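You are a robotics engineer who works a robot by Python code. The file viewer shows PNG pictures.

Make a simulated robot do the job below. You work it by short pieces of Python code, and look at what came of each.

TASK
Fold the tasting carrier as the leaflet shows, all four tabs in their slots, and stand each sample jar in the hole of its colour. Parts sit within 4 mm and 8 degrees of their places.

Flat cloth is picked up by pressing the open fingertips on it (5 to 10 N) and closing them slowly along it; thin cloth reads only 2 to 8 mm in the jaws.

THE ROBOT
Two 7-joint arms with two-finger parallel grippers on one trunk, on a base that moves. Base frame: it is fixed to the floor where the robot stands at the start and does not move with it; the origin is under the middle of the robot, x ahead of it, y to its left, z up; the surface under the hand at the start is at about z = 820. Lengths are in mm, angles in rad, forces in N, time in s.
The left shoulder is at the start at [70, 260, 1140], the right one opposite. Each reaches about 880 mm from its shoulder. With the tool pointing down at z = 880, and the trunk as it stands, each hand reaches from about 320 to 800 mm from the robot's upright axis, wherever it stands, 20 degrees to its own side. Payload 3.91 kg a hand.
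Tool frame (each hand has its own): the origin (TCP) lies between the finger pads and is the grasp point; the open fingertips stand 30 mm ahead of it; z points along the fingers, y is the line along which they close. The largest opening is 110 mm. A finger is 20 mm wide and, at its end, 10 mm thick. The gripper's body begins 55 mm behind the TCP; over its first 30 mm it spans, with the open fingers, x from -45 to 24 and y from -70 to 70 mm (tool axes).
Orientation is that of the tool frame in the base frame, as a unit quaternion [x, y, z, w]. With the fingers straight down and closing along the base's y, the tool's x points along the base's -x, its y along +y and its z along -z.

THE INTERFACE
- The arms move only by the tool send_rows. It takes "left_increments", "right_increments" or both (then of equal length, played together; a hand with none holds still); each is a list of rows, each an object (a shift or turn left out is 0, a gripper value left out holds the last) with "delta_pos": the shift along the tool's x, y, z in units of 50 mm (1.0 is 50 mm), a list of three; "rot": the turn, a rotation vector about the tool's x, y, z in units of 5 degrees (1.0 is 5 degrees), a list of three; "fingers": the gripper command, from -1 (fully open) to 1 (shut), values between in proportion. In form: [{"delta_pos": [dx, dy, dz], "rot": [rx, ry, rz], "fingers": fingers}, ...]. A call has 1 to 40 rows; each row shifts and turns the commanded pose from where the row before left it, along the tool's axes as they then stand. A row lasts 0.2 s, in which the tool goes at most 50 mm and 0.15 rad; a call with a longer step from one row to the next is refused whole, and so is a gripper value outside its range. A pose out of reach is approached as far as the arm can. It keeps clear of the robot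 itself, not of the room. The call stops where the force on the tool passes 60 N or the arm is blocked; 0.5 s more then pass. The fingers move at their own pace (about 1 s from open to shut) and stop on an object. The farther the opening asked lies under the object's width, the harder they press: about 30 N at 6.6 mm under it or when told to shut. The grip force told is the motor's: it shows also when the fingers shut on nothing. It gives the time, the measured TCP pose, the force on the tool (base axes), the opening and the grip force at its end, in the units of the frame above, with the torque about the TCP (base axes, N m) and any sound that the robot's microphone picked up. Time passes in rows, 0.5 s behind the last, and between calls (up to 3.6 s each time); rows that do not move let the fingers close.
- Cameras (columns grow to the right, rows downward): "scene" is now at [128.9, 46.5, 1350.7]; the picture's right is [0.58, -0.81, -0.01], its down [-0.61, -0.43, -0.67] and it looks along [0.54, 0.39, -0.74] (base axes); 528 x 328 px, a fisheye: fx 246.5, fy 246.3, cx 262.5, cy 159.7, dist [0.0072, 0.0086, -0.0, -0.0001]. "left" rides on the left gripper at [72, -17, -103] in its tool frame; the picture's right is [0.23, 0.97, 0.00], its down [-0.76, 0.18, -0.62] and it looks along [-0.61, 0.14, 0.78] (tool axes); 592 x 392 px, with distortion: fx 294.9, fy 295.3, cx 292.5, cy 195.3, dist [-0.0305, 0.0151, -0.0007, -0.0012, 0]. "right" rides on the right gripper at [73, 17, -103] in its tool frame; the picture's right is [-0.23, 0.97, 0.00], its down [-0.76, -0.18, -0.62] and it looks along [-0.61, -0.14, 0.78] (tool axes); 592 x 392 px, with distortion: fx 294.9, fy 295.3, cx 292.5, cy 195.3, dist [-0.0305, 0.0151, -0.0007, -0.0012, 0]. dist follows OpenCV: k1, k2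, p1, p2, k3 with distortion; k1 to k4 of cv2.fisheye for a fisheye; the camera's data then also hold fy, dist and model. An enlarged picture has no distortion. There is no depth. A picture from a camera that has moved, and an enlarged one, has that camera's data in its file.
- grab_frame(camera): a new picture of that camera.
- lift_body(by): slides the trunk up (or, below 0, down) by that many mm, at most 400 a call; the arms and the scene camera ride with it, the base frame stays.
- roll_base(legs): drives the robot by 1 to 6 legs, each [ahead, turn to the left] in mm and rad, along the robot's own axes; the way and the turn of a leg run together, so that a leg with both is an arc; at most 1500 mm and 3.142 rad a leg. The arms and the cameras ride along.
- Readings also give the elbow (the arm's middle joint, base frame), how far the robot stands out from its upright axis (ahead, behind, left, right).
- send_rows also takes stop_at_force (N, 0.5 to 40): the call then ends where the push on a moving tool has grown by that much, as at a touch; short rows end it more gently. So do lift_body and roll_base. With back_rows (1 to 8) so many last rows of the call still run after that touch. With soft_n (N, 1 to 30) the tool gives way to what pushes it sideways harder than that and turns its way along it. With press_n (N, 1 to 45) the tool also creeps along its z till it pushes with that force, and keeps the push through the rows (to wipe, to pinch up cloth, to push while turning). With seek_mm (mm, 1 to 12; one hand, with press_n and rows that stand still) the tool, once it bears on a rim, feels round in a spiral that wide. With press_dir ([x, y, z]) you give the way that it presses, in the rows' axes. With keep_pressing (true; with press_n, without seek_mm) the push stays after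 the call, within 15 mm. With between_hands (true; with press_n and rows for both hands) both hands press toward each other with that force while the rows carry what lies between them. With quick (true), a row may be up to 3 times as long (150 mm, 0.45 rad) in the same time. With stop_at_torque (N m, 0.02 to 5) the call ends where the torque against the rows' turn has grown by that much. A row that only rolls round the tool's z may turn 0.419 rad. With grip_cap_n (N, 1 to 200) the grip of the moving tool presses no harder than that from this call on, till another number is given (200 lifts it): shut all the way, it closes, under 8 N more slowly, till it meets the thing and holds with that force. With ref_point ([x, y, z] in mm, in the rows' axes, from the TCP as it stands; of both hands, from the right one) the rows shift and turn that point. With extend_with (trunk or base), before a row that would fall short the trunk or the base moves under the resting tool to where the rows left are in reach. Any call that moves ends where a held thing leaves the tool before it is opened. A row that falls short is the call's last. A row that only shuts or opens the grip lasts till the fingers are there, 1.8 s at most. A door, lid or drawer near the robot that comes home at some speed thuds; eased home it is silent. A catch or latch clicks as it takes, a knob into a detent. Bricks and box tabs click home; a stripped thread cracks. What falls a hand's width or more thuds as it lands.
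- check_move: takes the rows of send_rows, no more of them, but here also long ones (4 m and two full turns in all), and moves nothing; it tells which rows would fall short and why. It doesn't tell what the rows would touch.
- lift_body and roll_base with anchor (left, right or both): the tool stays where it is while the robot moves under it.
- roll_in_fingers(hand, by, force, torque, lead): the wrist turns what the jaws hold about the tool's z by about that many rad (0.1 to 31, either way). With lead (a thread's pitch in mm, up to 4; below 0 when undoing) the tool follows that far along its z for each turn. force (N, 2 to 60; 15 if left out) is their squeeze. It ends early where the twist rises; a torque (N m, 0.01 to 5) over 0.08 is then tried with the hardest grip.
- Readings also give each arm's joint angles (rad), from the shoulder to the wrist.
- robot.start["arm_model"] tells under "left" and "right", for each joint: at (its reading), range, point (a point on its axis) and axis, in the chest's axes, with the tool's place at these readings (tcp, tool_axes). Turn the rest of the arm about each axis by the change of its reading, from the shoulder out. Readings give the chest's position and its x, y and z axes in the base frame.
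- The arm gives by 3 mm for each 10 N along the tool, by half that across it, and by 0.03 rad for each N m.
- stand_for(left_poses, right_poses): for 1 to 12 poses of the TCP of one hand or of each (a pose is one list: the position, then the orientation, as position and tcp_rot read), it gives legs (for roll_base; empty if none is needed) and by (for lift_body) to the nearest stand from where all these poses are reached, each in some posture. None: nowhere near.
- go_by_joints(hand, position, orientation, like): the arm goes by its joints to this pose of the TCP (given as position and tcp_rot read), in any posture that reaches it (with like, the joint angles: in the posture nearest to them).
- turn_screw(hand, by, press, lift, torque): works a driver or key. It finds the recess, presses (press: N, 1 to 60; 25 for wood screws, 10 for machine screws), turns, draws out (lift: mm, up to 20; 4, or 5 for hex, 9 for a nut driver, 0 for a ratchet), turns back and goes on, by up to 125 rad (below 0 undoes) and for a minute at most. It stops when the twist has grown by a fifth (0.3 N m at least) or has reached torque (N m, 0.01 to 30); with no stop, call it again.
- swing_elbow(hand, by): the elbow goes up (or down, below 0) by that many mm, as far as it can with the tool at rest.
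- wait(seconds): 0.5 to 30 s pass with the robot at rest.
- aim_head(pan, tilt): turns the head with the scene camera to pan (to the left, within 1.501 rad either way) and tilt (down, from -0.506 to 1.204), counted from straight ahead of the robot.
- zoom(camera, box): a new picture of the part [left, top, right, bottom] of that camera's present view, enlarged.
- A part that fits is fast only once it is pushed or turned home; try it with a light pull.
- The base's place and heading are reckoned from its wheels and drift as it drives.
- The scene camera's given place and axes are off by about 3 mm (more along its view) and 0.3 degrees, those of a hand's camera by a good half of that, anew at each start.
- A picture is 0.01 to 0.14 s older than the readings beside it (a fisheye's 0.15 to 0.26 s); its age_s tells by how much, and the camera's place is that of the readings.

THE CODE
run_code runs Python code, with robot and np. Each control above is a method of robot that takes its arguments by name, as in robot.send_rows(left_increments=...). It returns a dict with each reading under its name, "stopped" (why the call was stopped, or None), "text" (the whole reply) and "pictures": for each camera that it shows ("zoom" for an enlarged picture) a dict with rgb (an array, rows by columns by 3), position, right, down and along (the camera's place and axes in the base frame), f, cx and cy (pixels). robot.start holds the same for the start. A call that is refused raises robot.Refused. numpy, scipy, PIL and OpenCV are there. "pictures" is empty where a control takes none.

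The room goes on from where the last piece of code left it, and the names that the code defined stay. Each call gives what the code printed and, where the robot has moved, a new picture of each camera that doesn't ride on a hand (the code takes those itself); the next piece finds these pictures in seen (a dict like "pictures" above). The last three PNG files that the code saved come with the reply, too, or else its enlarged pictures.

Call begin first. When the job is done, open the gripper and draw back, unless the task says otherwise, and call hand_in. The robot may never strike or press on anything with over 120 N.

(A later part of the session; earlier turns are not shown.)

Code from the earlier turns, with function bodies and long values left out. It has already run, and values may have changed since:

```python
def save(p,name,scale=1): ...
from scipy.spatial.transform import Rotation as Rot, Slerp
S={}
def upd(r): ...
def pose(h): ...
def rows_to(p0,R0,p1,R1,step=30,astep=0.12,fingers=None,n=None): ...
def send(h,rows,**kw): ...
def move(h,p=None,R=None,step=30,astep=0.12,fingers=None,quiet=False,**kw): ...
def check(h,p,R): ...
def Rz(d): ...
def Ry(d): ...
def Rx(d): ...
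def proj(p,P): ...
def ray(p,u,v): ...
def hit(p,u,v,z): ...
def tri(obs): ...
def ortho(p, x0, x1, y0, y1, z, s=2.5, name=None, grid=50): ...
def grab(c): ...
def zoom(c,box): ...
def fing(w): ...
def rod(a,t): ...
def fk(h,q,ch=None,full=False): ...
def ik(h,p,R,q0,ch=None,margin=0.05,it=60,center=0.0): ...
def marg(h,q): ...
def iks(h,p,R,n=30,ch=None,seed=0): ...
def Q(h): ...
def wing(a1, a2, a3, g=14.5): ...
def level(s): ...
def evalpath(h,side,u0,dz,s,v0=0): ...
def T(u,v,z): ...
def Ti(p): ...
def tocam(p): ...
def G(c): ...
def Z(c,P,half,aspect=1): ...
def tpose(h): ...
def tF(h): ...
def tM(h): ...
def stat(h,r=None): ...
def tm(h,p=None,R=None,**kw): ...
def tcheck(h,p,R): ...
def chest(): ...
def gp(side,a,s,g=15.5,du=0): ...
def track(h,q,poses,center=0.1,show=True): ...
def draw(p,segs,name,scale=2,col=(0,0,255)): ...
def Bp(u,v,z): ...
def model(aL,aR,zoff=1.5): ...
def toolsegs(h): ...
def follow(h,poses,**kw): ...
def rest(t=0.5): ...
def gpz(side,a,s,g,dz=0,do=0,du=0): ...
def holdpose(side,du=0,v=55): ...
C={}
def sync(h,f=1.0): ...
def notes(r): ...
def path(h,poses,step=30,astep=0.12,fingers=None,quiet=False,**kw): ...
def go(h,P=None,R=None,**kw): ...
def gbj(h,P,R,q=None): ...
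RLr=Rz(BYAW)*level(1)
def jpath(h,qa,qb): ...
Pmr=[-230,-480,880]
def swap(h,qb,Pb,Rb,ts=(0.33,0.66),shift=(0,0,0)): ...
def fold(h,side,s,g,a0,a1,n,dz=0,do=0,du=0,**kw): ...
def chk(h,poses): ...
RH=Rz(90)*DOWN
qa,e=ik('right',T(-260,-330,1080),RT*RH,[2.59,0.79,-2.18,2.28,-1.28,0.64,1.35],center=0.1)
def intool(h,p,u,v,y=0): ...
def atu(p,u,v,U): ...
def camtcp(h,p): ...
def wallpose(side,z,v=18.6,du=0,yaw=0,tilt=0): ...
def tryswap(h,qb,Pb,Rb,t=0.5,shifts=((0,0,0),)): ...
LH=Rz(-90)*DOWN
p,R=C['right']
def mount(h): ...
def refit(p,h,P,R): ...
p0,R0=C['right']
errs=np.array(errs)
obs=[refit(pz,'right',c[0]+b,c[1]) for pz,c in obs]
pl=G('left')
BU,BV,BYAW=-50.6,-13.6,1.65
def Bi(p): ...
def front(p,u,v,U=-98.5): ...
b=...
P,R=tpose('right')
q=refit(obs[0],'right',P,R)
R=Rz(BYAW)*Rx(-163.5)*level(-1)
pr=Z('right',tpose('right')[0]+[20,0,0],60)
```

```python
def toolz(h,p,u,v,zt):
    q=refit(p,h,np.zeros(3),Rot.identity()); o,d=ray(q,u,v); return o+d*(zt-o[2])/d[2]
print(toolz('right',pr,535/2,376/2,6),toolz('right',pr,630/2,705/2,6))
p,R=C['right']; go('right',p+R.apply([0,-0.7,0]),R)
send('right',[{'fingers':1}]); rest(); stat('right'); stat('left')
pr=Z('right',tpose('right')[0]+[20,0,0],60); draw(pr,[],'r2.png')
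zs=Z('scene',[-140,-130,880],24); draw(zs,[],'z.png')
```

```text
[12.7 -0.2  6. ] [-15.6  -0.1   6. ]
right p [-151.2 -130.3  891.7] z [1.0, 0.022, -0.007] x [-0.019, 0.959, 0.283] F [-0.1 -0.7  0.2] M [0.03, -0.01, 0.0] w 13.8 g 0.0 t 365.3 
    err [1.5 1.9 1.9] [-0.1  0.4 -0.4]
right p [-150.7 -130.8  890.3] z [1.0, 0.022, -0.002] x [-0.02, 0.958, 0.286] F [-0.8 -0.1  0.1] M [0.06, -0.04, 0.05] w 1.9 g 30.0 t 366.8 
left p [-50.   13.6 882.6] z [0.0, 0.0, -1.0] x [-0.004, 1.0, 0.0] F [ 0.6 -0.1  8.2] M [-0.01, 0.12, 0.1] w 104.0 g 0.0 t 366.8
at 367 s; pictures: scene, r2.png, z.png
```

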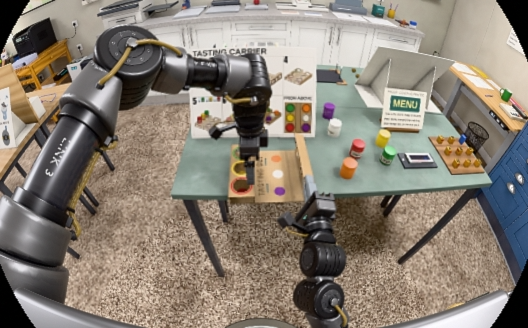

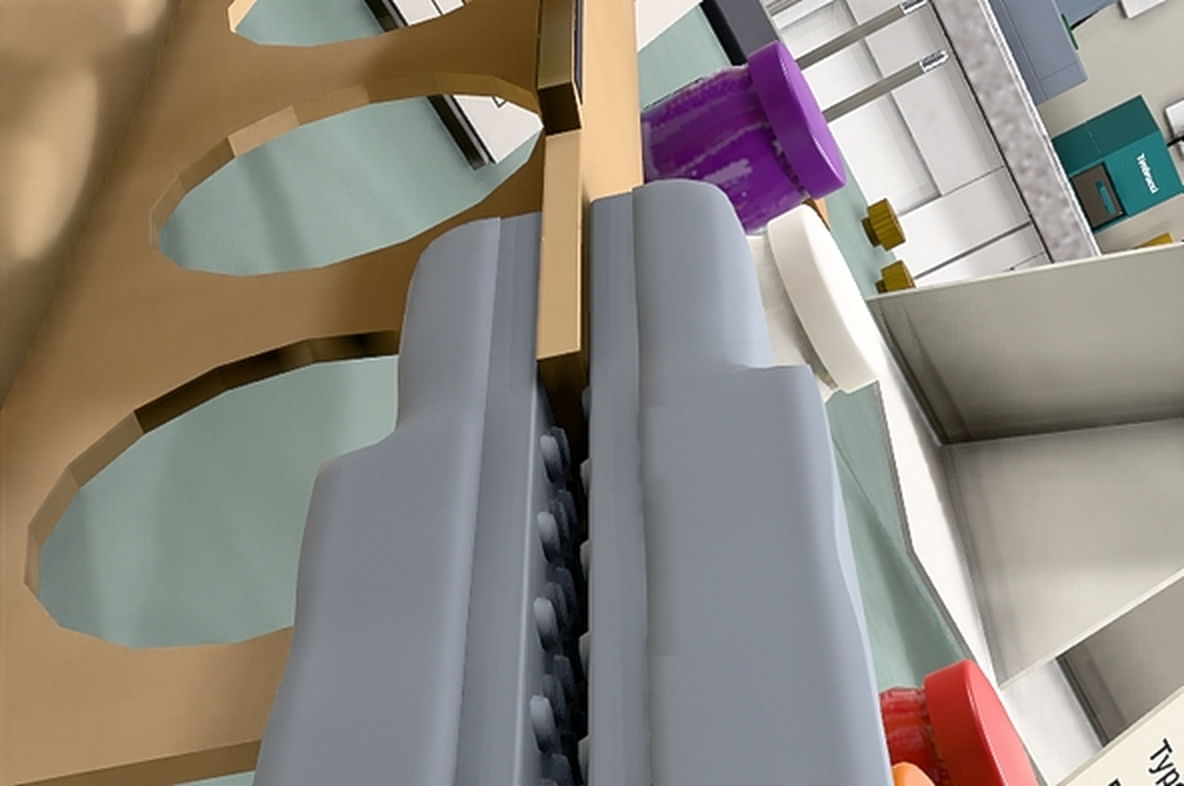

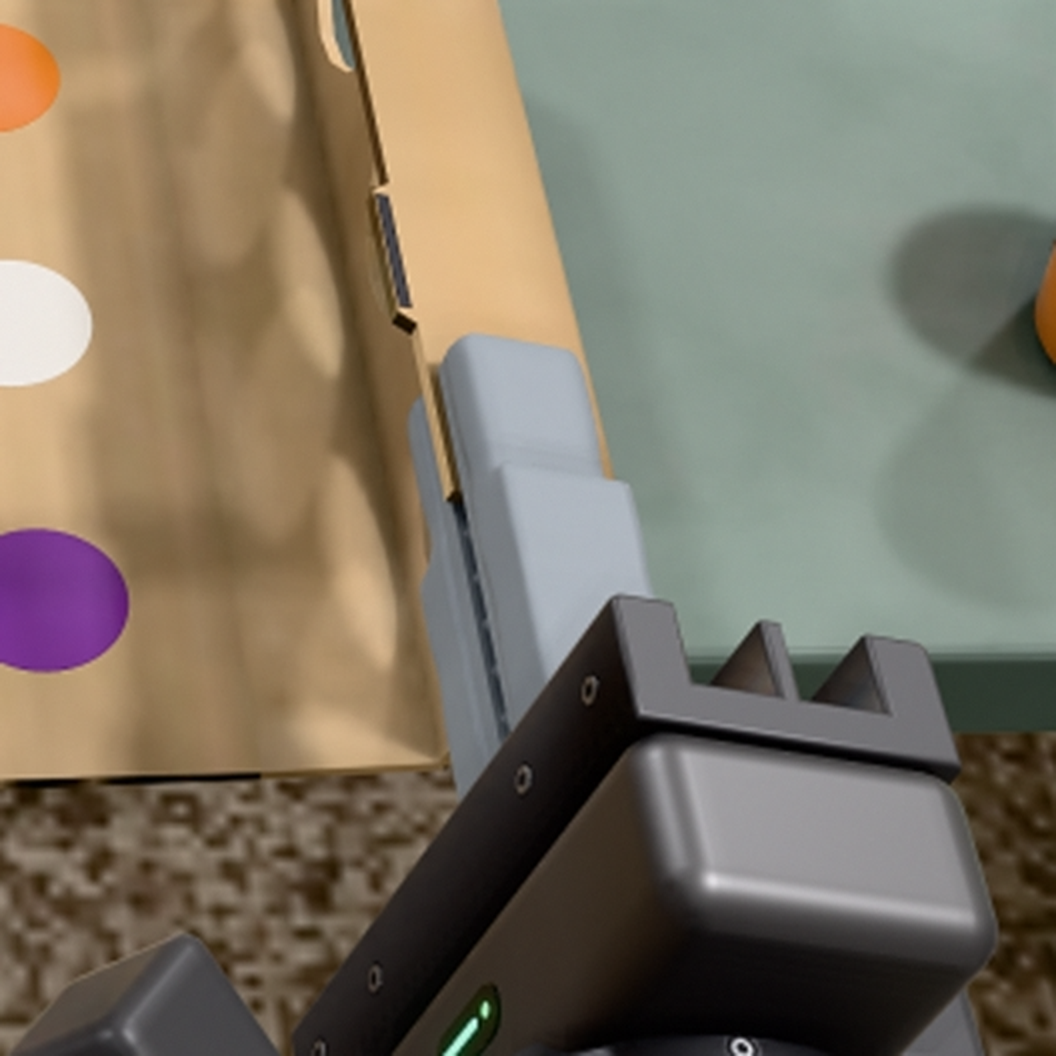

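```python
p,R=C['right']; Rc=Rot.from_rotvec(np.radians([0,0.3,-0.3]))*R; C['right']=(p+[1.3,0.8,1.1],Rc)
gR=15.6; prev=np.array([0,75.5,88.0])
P0,R0=gp(-1,prev,-1,gR,du=1.3); print(P0,C['right'][0]); dR=R0.inv()*Rc; print(np.degrees(dR.as_rotvec()))
def fold2(h,side,s,g,a0,a1,n,dR,du=0):
    a0=np.array(a0,float);a1=np.array(a1,float)
    poses=[gp(side,a0+(a1-a0)*t,s,g,du=du) for t in np.linspace(0,1,n+1)[1:]]
    r=path(h,[(P,R*dR) for P,R in poses],quiet=True,astep=0.14)
    if not r['stopped']: rest()
    o='left' if h=='right' else 'right'
    print(a1,'p',Bi(tpose(h)[0]),'err',tpose(h)[0]-C[h][0],'F',tF(h),'M',np.round(tM(h),2).tolist(),'w',S[h+'_grip_width'],'| other F',tF(o),'M',np.round(tM(o),2).tolist(),r['stopped'] or '')
    return r
for a in ((20,75,89),(45,73,90),(70,66,91),(92,57,92),(113,42,95),(90,70,92)):
    r=fold2('right',-1,-1,gR,prev,a,7,dR,du=1.3); prev=a
    if np.linalg.norm(tF('right'))>8 or r['stopped']: break
zs=Z('scene',[-90,-20,850],35,1.2); draw(zs,[],'z.png')
pl=G('left'); draw(pl,[],'l.png'); ortho(pl,-170,70,-120,130,823.3,4,'o.png',20);
```

```text
[-151.4 -132.2  890.5] [-151.4 -131.4  890.9]
[ 0.2 -0.4  0. ]
[20. 75. 89.] p [-103.4  -91.1  898.1] err [ 0.8 -0.3  0.8] F [-1.3 -0.8 -3.1] M [0.03, -0.09, -0.14] w 1.9 | other F [0.5 1.2 8.8] M [-0.01, 0.17, 0.14] 
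[45. 73. 90.] p [-103.6  -59.7  893.2] err [ 0.6  0.4 -1.4] F [-1.4 -2.8 -3.3] M [0.05, -0.08, -0.17] w 1.9 | other F [0.2 3.3 9.2] M [0.01, 0.12, 0.08] 
[70. 66. 91.] p [-103.6  -36.1  886. ] err [ 0.6 -0.5  0.9] F [-1.9 -3.8 -2.2] M [0.09, 0.0, -0.06] w 1.9 | other F [2.1 4.5 7.9] M [0.02, 0.11, -0.12] 
[92. 57. 92.] p [-105.   -19.6  874.3] err [-0.7 -1.5  1.6] F [-2.3 -5.1 -2.7] M [0.11, -0.2, -0.28] w 1.9 | other F [1.7 3.1 7.8] M [0.06, 0.14, -0.16] 
[113.  42.  95.] p [-104.3   -6.8  863.9] err [-0.1 -0.6  0.7] F [-2.8 -6.5 -3.9] M [0.12, -0.0, -0.2] w 1.9 | other F [1.8 5.1 8.4] M [0.11, 0.18, -0.2]
at 379 s; pictures: scene, z.png, l.png, o.png
```

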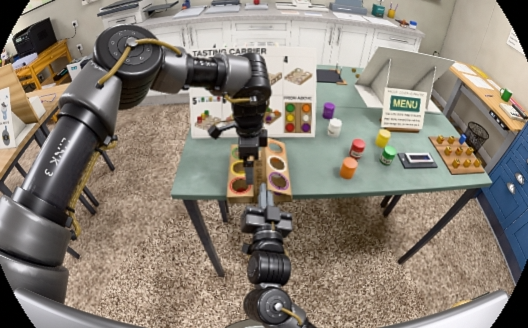

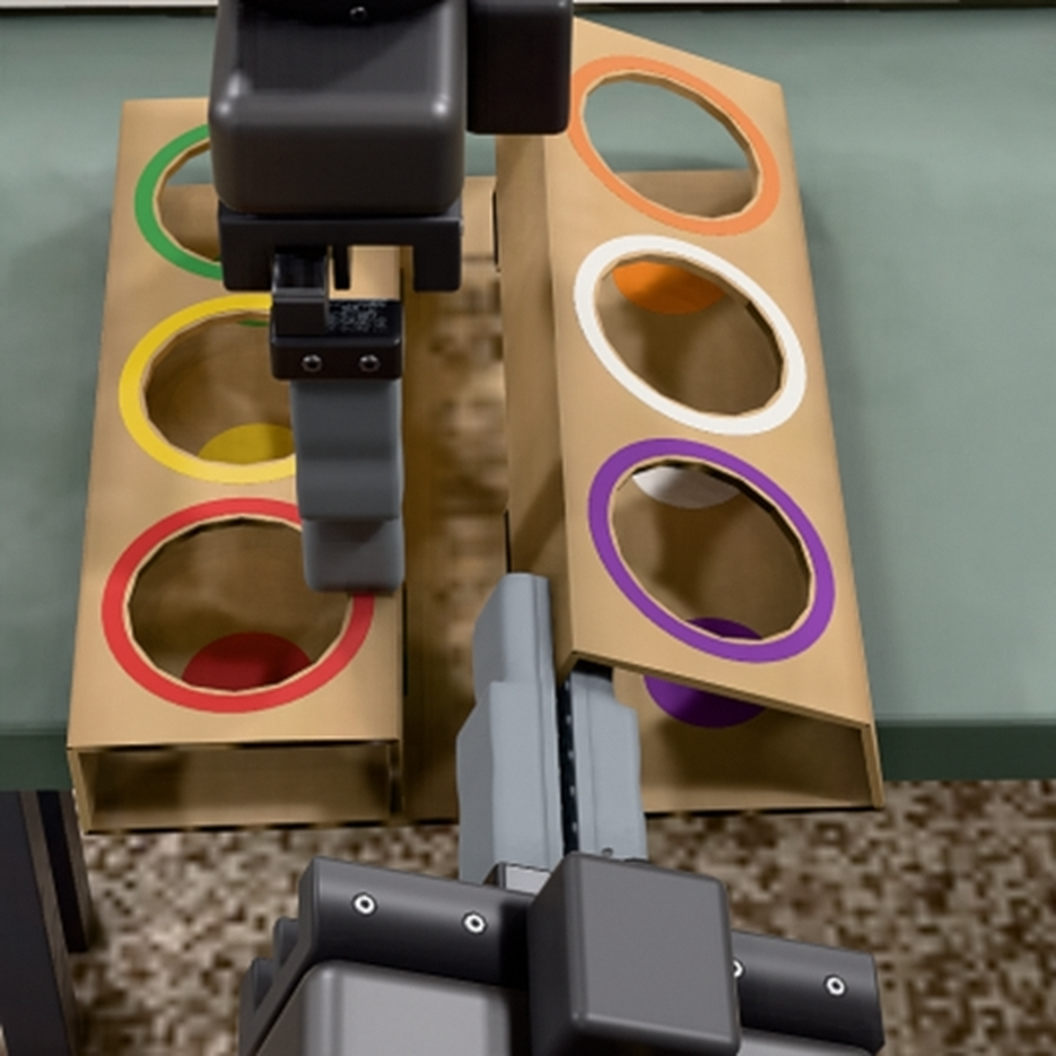

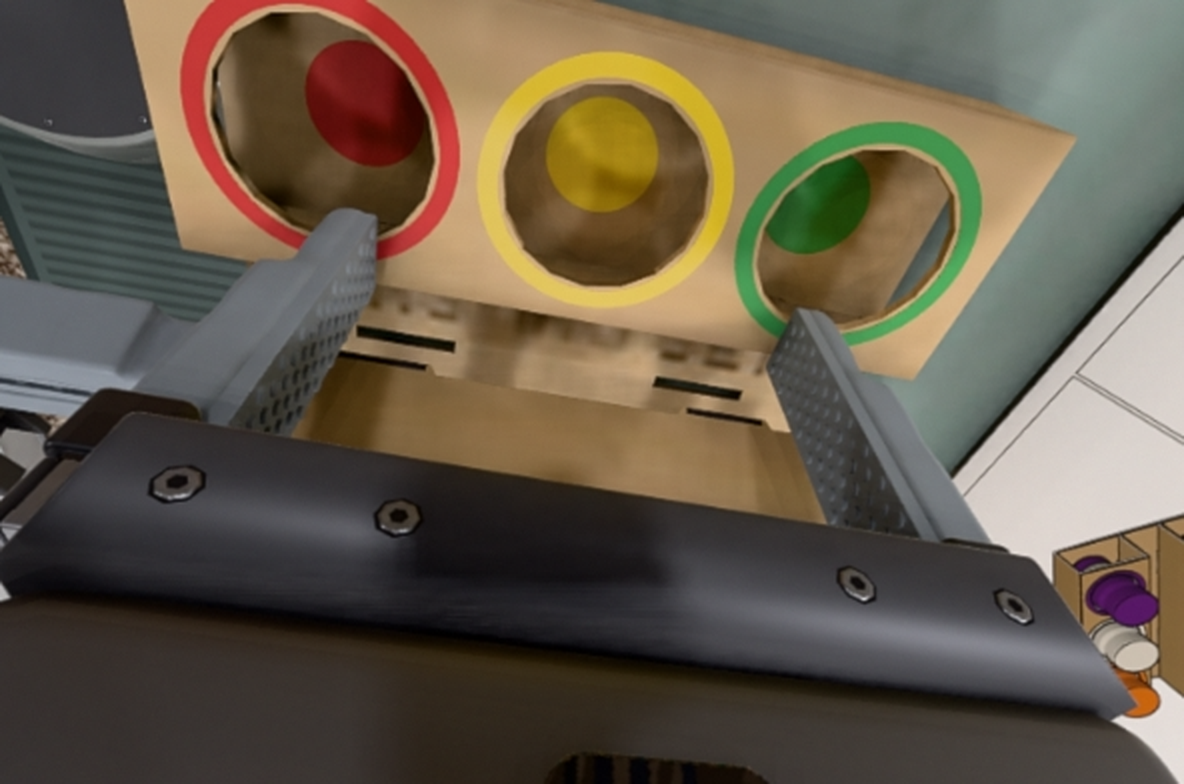

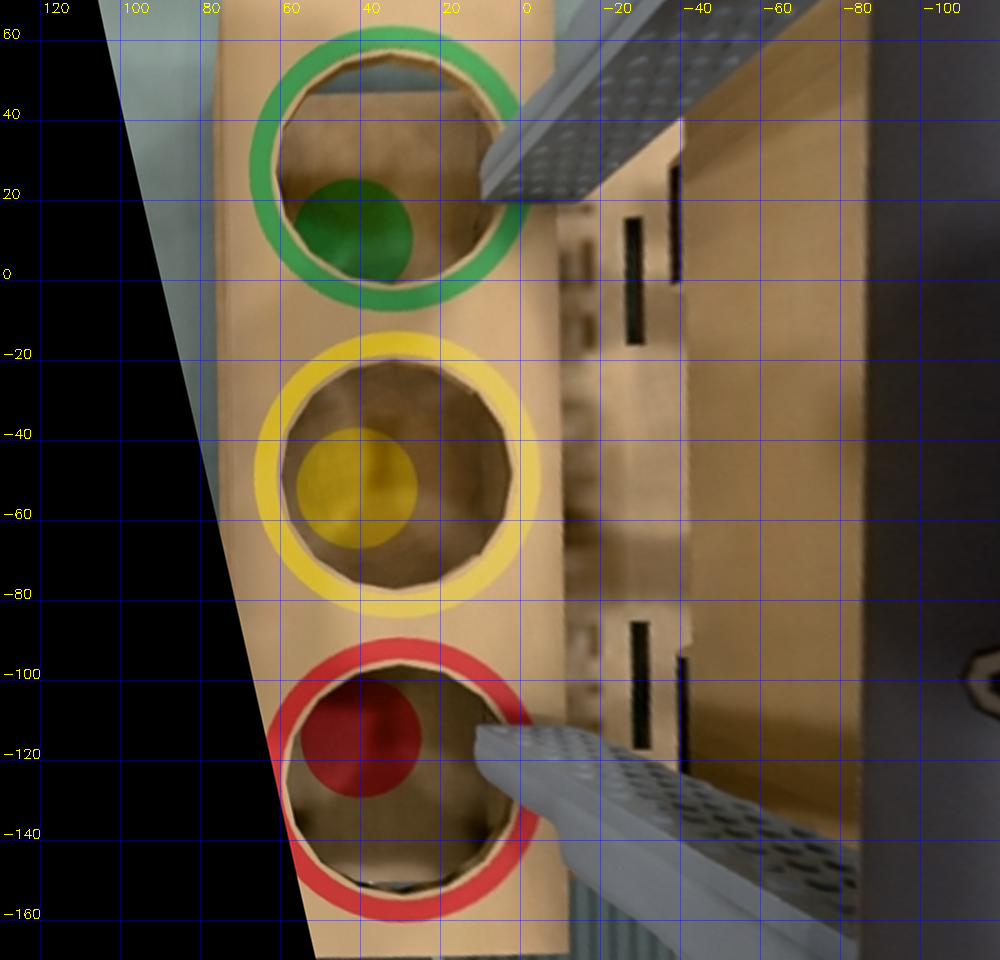

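```python
P,R=wallpose(-1,843.5,v=18.6,du=1.3); R=R*dR
p,R0=C['right']
path('right',[(p+(P-p)*t+[0,0,8*np.sin(np.pi*t)],R0*Rot.from_rotvec((R0.inv()*R).as_rotvec()*t)) for t in np.linspace(0,1,11)[1:]]); rest(); stat('right'); stat('left')
zl=Z('left',[BU,BV-18,826],40,2.5); draw(zl,[],'l.png')
ortho(zl,-130,30,-55,-10,823.3,7,'o.png',10); print(zl['position'])
```

```text
right p [-153.1  -32.5  844.9] z [0.999, 0.034, 0.008] x [0.008, -0.002, -1.0] F [-1.8  0.7  0.3] M [-0.01, 0.04, 0.07] w 1.9 g 29.9 t 381.1 
    err [1.2 2.7 1.4] [-0.1 -0.1  0.5]
right p [-153.1  -32.5  845. ] z [1.0, 0.028, 0.007] x [0.007, 0.001, -1.0] F [-1.5  1.1  0.5] M [-0.03, -0.0, 0.04] w 1.9 g 30.4 t 381.6 
left p [-50.2  14.5 882.2] z [0.0, 0.0, -1.0] x [-0.007, 1.0, 0.0] F [2.6 2.3 7.4] M [0.06, 0.14, 0.12] w 104.0 g 0.1 t 381.6 
[-68.9  87.  983.9]
at 382 s; pictures: scene, l.png, o.png
```

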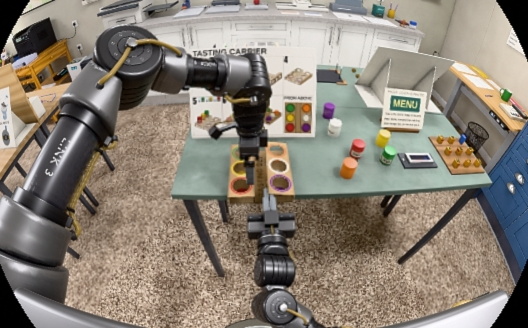

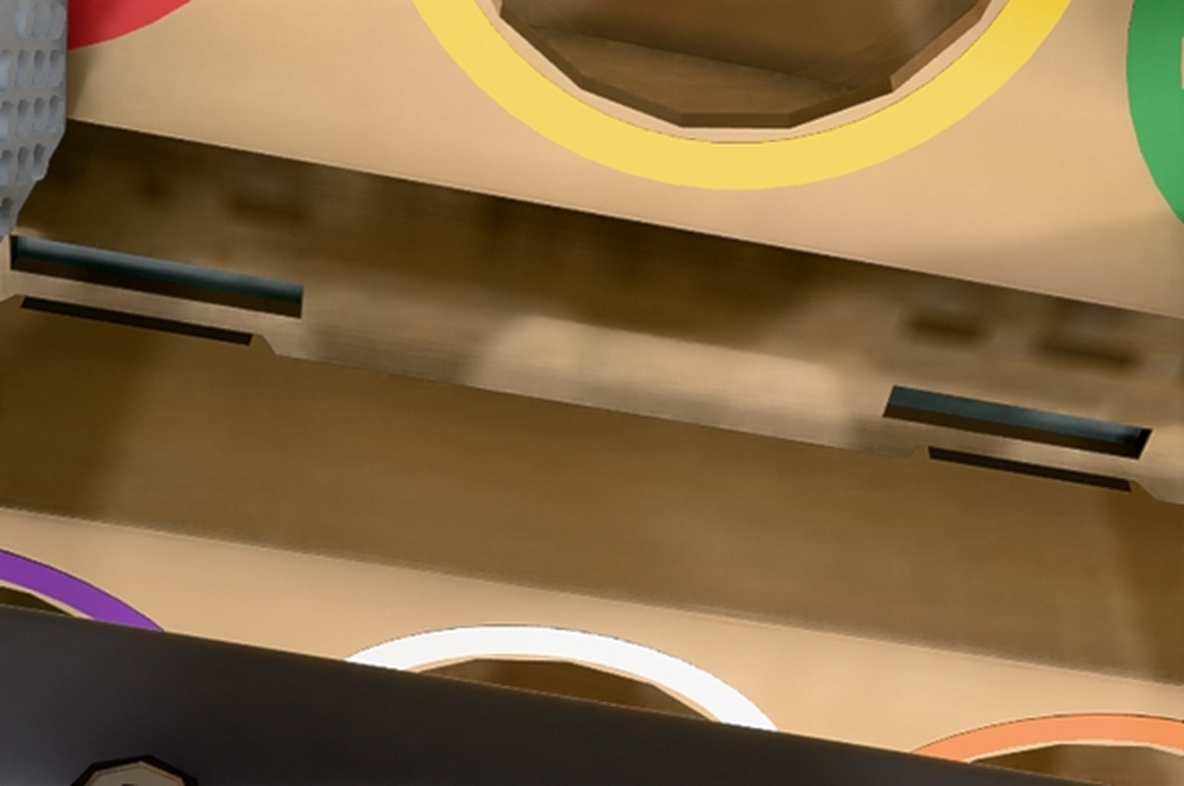

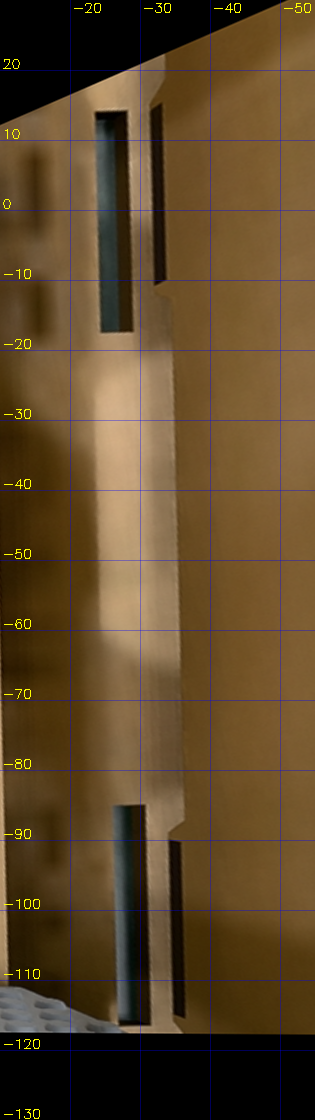

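```python
p,R=C['right']; go('right',p+[0,0.3,-4.5],R,step=1); rest(); stat('right')
zl=Z('left',[BU,BV-18,826],40,2.5); draw(zl,[],'l.png')
ortho(zl,-130,30,-55,-10,823.3,7,'o.png',10); print(zl['position'])
```

```text
right p [-154.7  -31.5  840.7] z [1.0, 0.03, 0.008] x [0.008, -0.001, -1.0] F [-1.4  1.8  0.7] M [-0.03, -0.0, 0.0] w 1.9 g 30.0 t 382.7 
    err [-0.5  3.4  1.7] [-0.1 -0.1  0.3]
right p [-154.5  -32.6  841.2] z [1.0, 0.03, 0.008] x [0.008, -0.001, -1.0] F [-2.3  2.9  1.1] M [-0.04, -0.0, 0.05] w 1.9 g 30.0 t 383.3 
[-68.9  87.1 983.9]
at 383 s; pictures: scene, l.png, o.png
```

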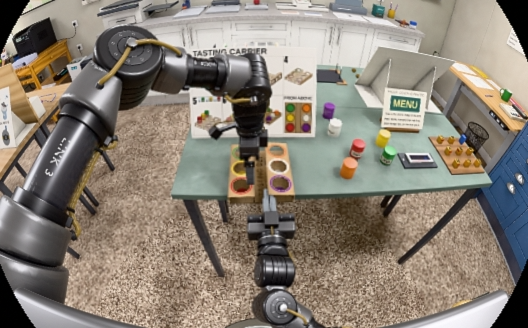

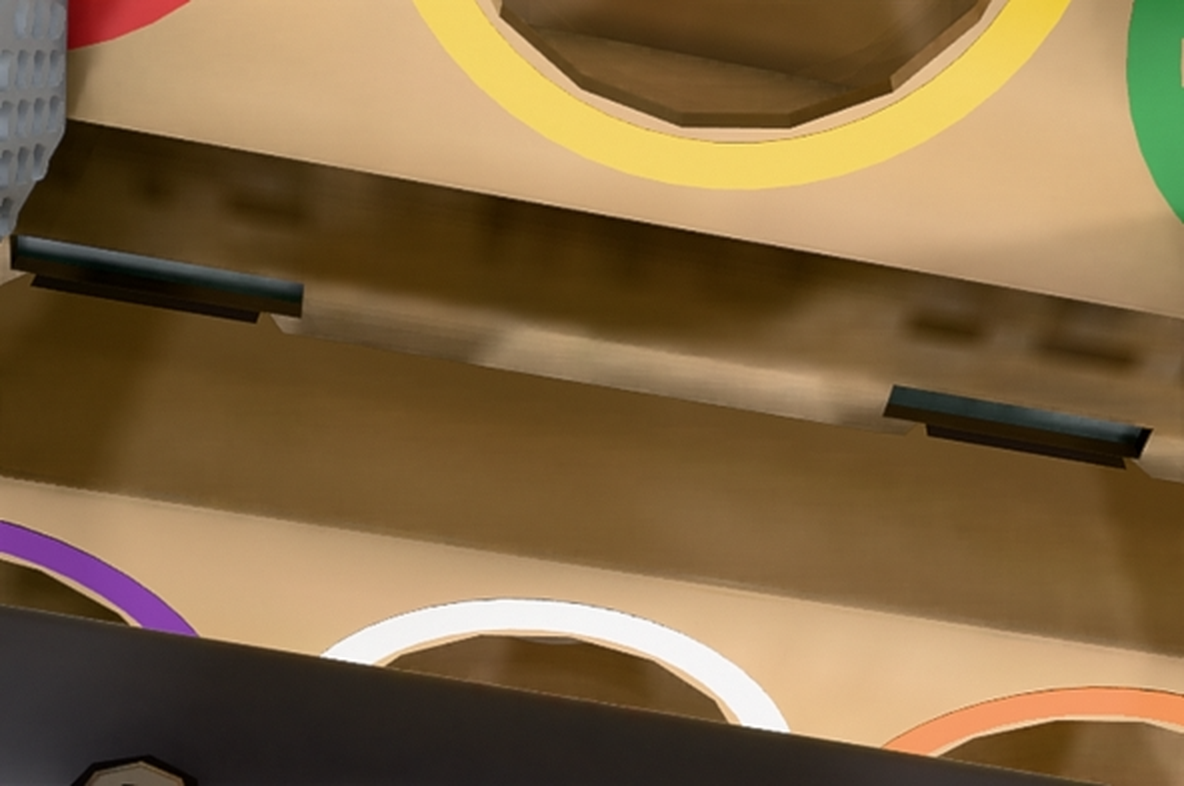

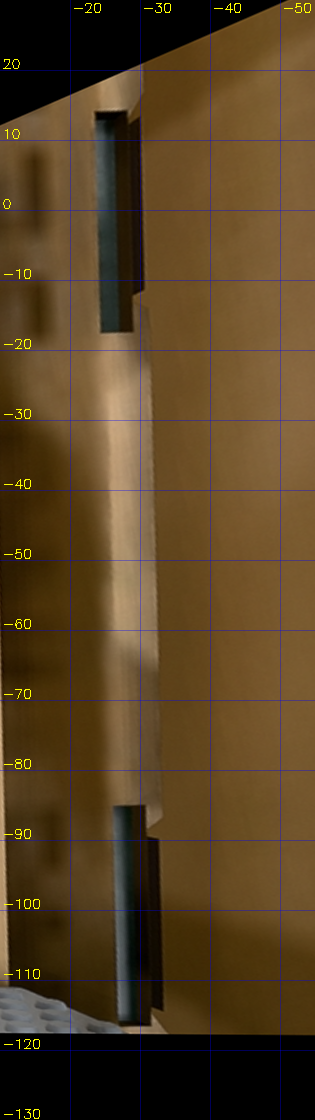

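```python
p,R=C['right']; r=go('right',p+[0,0.5,-9],R,step=0.5,stop_at_force=6)
r=rest(); notes(r); stat('right'); stat('left')
zl=Z('left',[BU,BV-18,826],40,2.5); draw(zl,[],'l.png')
zs=Z('scene',[-90,-20,840],32,1.2); draw(zs,[],'z.png')
```

```text
>> heard: click, click
right p [-153.8  -33.3  835. ] z [0.999, 0.033, 0.008] x [0.008, -0.001, -1.0] F [-1.8  2.8  1.5] M [-0.08, -0.08, 0.02] w 1.9 g 30.0 t 386.9 STOP stopped in row 15 (right hand): the force on the tool changed by as much as was asked; the
    err [0. 0. 0.] [0. 0. 0.]
right p [-154.   -33.5  835.1] z [0.999, 0.031, 0.01] x [0.01, 0.001, -1.0] F [-1.7  3.   0. ] M [-0.05, 0.08, 0.08] w 1.9 g 29.9 t 387.4 
left p [-50.3  13.  883. ] z [-0.002, -0.001, -1.0] x [-0.007, 1.0, -0.001] F [2.8 0.8 8.6] M [0.04, 0.18, 0.13] w 103.9 g 0.0 t 387.4
at 387 s; pictures: scene, l.png, z.png
```

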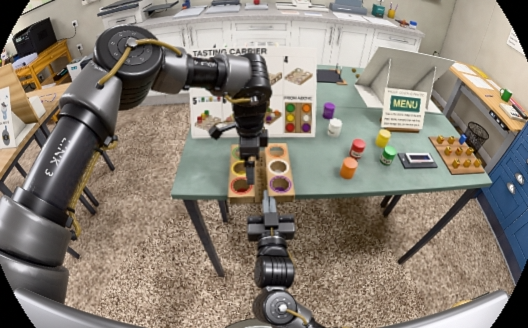

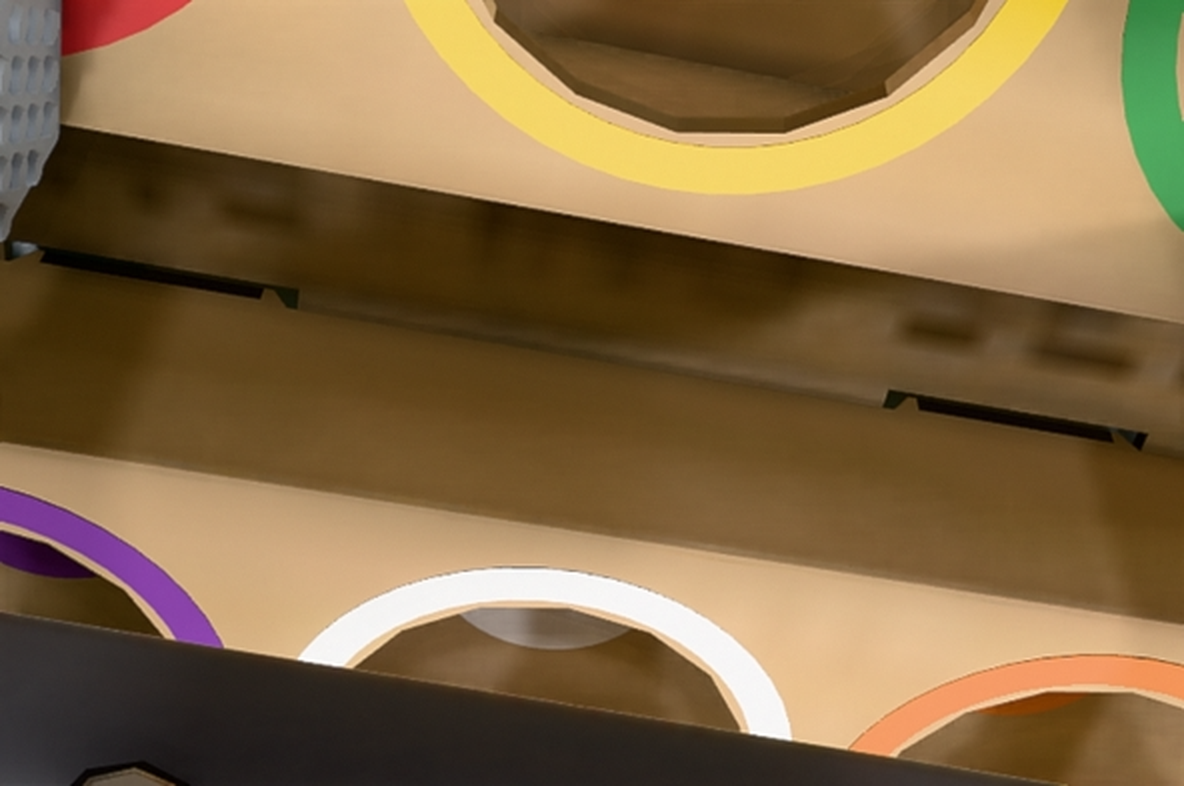

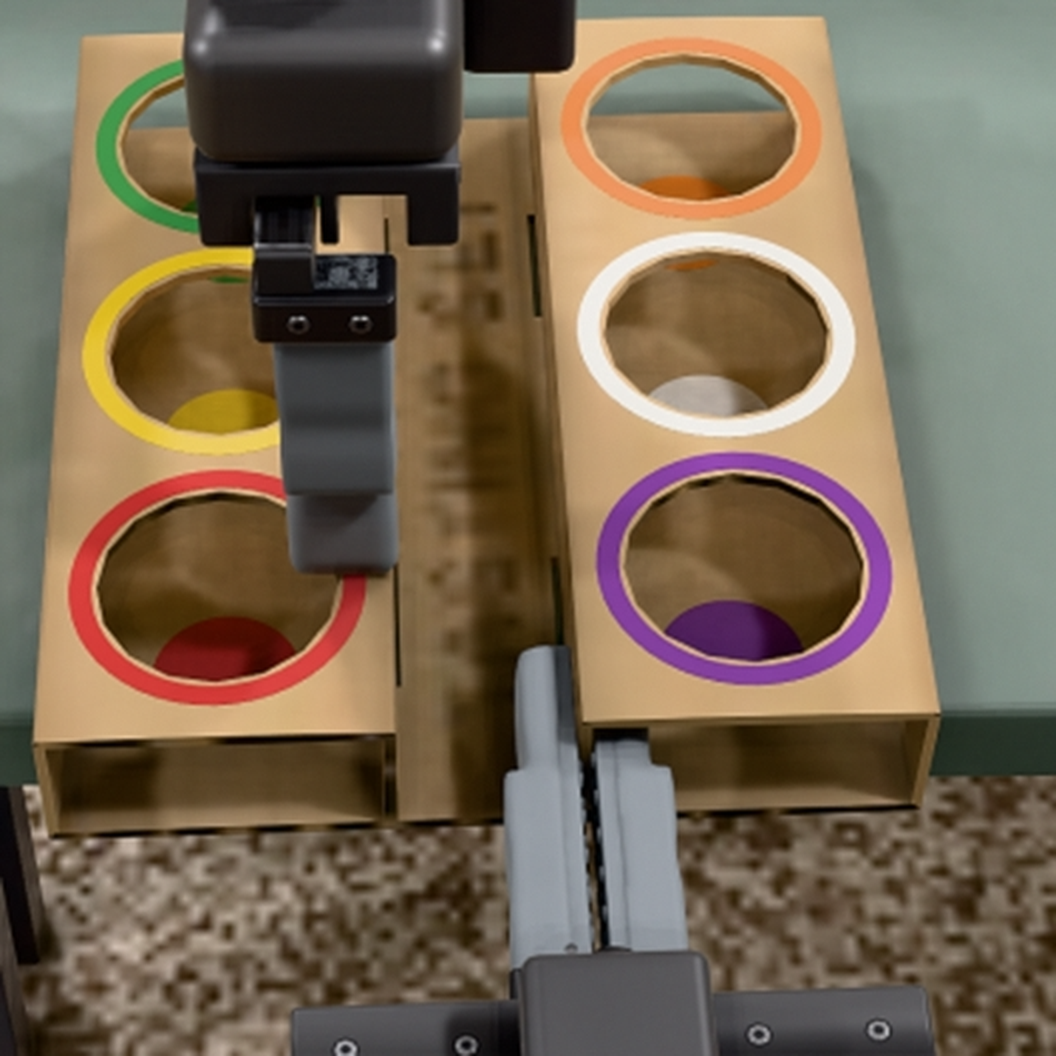

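```python
sync('left'); go('left',C['left'][0]+[0,0,25],LH,step=6)
go('left',C['left'][0]+[15,0,70],LH)
rest(); stat('right')
p,R=C['right']; r=go('right',p+[42,4,0.3],R,step=2,stop_at_force=6)
r=send('right',[{'fingers':fing(14)}]); notes(r)
p,R=C['right']; go('right',p+R.apply([0,0,-45]),R,step=4,stop_at_force=3)
p,R=C['right']; go('right',p+[-60,0,0],R)
pl=G('left'); draw(pl,[],'l.png'); ortho(pl,-130,110,-120,130,853.3,4,'o.png',20);
zs=Z('scene',[-40,-10,840],36,1.2); draw(zs,[],'z.png')
```

```text
left p [-50.3  13.1 902. ] z [-0.0, -0.003, -1.0] x [0.003, 1.0, -0.003] F [-0.2 -0.3 -0.2] M [0.02, 0.03, -0.04] w 104.1 g 0.2 t 388.8 
    err [ 0.   0.1 -6. ] [-0.2  0.  -0.2]
left p [-35.6  13.4 973.7] z [-0.0, -0.003, -1.0] x [0.003, 1.0, -0.003] F [-0.3 -0.3 -0.2] M [0.01, -0.0, -0.02] w 104.1 g 0.1 t 390.3 
    err [-0.3  0.4 -4.3] [-0.2  0.  -0.2]
right p [-154.1  -35.5  835.7] z [1.0, 0.03, 0.006] x [0.006, -0.0, -1.0] F [ 0.  -1.   1.9] M [-0.02, -0.05, 0.01] w 1.9 g 30.2 t 390.8 
right p [-111.5  -31.4  836.5] z [1.0, 0.027, 0.007] x [0.007, -0.001, -1.0] F [ 0.3 -0.4  0. ] M [-0.01, -0.02, -0.04] w 1.9 g 29.8 t 395.5 
    err [ 0.3 -2.   1.2] [ 0.   0.1 -0.3]
right p [-158.6  -31.9  835.6] z [1.0, 0.03, 0.008] x [0.008, -0.001, -1.0] F [-1.   0.3  0.2] M [-0.01, -0.01, 0.03] w 14.1 g 0.0 t 399.7 
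    err [-1.7 -1.1  0.7] [ 0.  -0.  -0.2]
right p [-216.   -31.5  833.9] z [0.999, 0.031, 0.007] x [0.007, 0.001, -1.0] F [ 0.  -0.3 -1.1] M [-0.01, -0.01, 0.03] w 14.1 g 0.1 t 400.6 
    err [ 0.8 -0.7 -1. ] [ 0.1  0.1 -0.1]
at 401 s; pictures: scene, l.png, o.png, z.png
```

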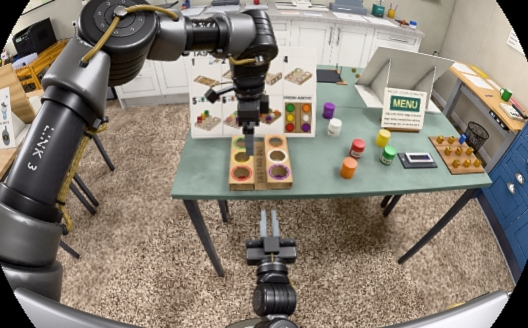

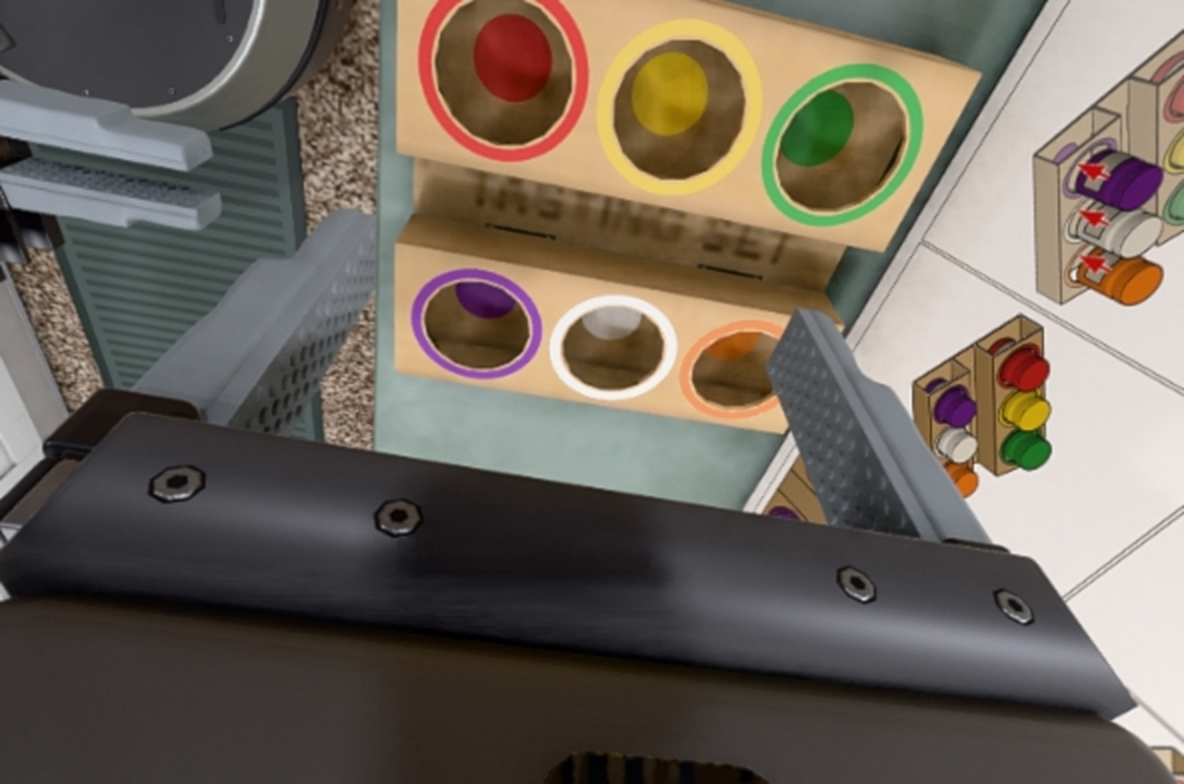

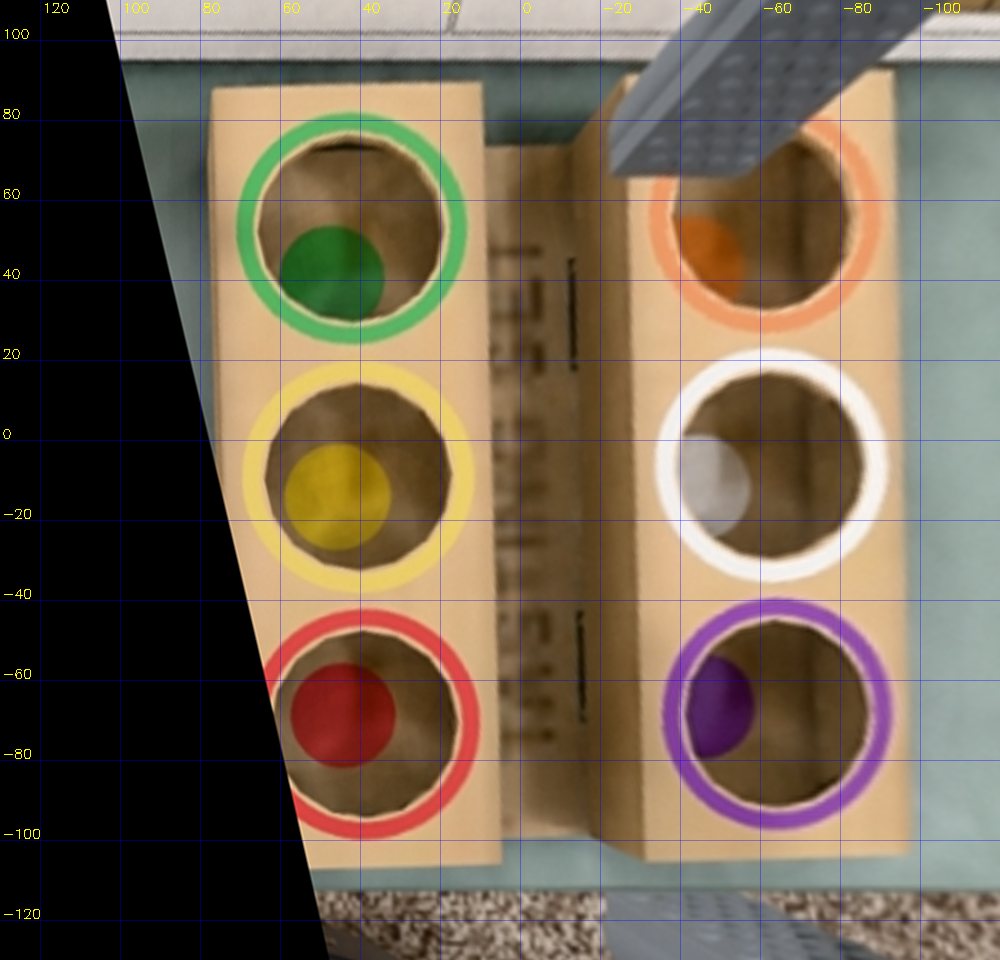

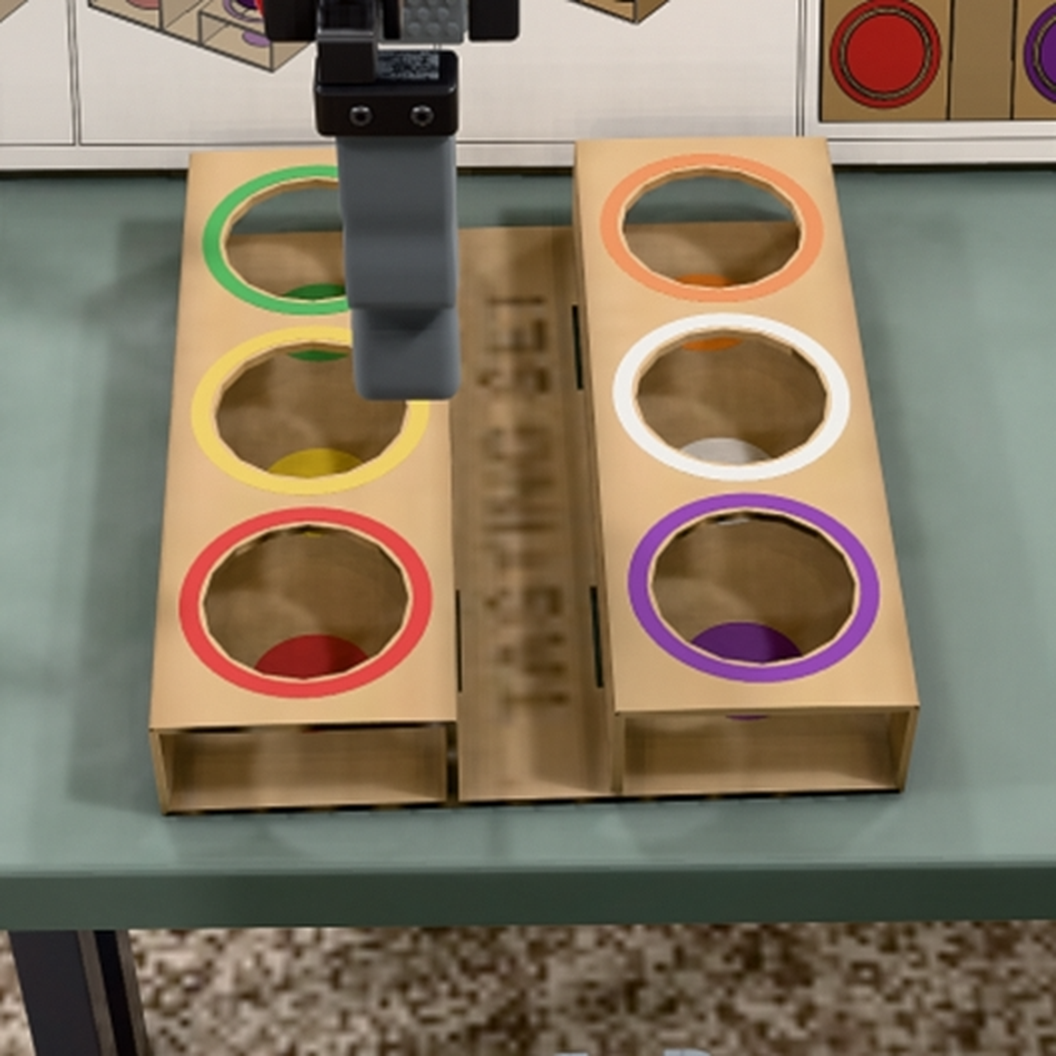

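```python
sync('left'); path('left',[([-100,100,1060],LH),([-250,380,1130],LH)])
path('right',[([-225,-250,850],Rx(-45)*level(1)),(Pmr,RLr)]); print(Q('right').tolist())
tryswap('right',qa,None,None,0.33,((-20,-120,15),(0,-60,0),(0,0,0)))
tryswap('right',qa,None,None,0.5,((-20,-60,15),(0,-30,0),(0,0,0)))
gbj('right',[-260,-330,1080],RH,qa)
print(S['stands out'])
```

```text
left p [-250.4  378.8 1130.4] z [0.005, 0.004, -1.0] x [0.003, 1.0, 0.004] F [1.1 0.  0. ] M [0.01, -0.0, 0.01] w 104.1 g 0.2 t 404.5 
    err [-0.4 -1.2  0.4] [ 0.2 -0.3 -0.2]
right p [-235.2 -484.   879.6] z [1.0, -0.002, 0.0] x [0.002, 1.0, 0.002] F [ 0.3 -1.1 -0.7] M [0.01, -0.01, -0.04] w 14.1 g 0.1 t 408.2 
    err [-5.2 -4.  -0.4] [ 0.1 -0.  -0.3]
[-0.49, 1.309, -0.63, 2.199, 1.11, -0.161, 2.351]
[-193.5 -330.8  975.4] [0.42, 1.44, -1.11, 2.13, 0.5, 0.43, 2.22] 4.765669115015066e-07
right p [-192.4 -330.2  975.3] z [0.592, 0.793, 0.142] x [-0.665, 0.581, -0.47] F [-0.5  0.1  0.1] M [0.01, 0.03, -0.01] w 14.1 g 0.1 t 410.4 
[0.34, 1.429, -1.023, 2.126, 0.483, 0.438, 2.206] elbow [-535.2 -639.  1072. ]
[-260.8 -225.3 1016.3] [1.51, 1.29, -1.6, 2.22, -0.45, 0.7, 1.74] 2.291006568278473e-09
right p [-260.8 -224.6 1016.2] z [-0.12, 0.937, -0.329] x [-0.484, -0.344, -0.805] F [ 0.2 -0.  -0.8] M [0.02, 0.01, -0.02] w 14.1 g 0.0 t 412.9 
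[1.379, 1.286, -1.447, 2.22, -0.501, 0.686, 1.716] elbow [-441.  -623.8 1123.9]
right p [-261.2 -329.8 1079.9] z [0.004, 0.001, -1.0] x [0.002, -1.0, -0.001] F [ 0.1 -1.3 -0.9] M [-0.01, 0.0, -0.02] w 14.1 g 0.2 t 415.8 
[2.543, 0.826, -2.115, 2.311, -1.311, 0.6, 1.377] elbow [-406.5 -531.4 1367. ]
[454.0, 284.0, 615.0, 598.0]
at 416 s; pictures: scene
```

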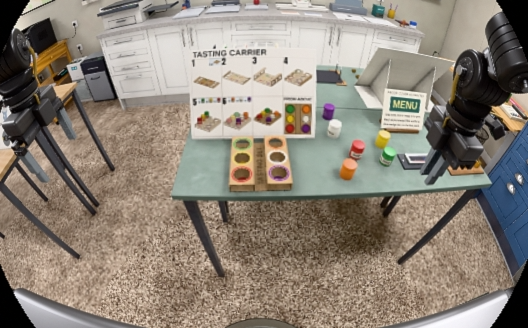

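```python
r=upd(robot.roll_base(legs=[[170,0]])); print(r['stopped'],S['robot x, y, heading'],Ti(S['robot x, y, heading'][:2]+[0]))
r=upd(robot.aim_head(pan=-0.3,tilt=0.85)); sync('left'); sync('right'); stat('right')
go('right',[-90,-420,1100],RH,fingers=fing(70))
zs=Z('scene',[60,-220,860],95); save(zs,'z.png',2); ortho(zs,-140,320,-520,130,870,2,'o.png',50)
pr=G('right'); save(pr,'r.png',2)
```

```text
None [-146.0, 663.3, 0.169] [-466.4  -10.5    0. ]
right p [ -90.4 -334.3 1080.8] z [0.003, 0.003, -1.0] x [0.0, -1.0, -0.003] F [ 0.2  0.1 -0.3] M [0.04, -0.01, -0.03] w 14.1 g 0.0 t 419.1 
right p [ -90.9 -419.4 1098.3] z [-0.001, 0.002, -1.0] x [-0.003, -1.0, -0.002] F [-0.4 -0.8  0.3] M [-0.01, 0.01, 0.01] w 69.8 g 0.1 t 420.3 
    err [-0.9  0.6 -1.7] [ 0.1  0.1 -0.2]
at 420 s; pictures: scene, z.png, o.png, r.png
```

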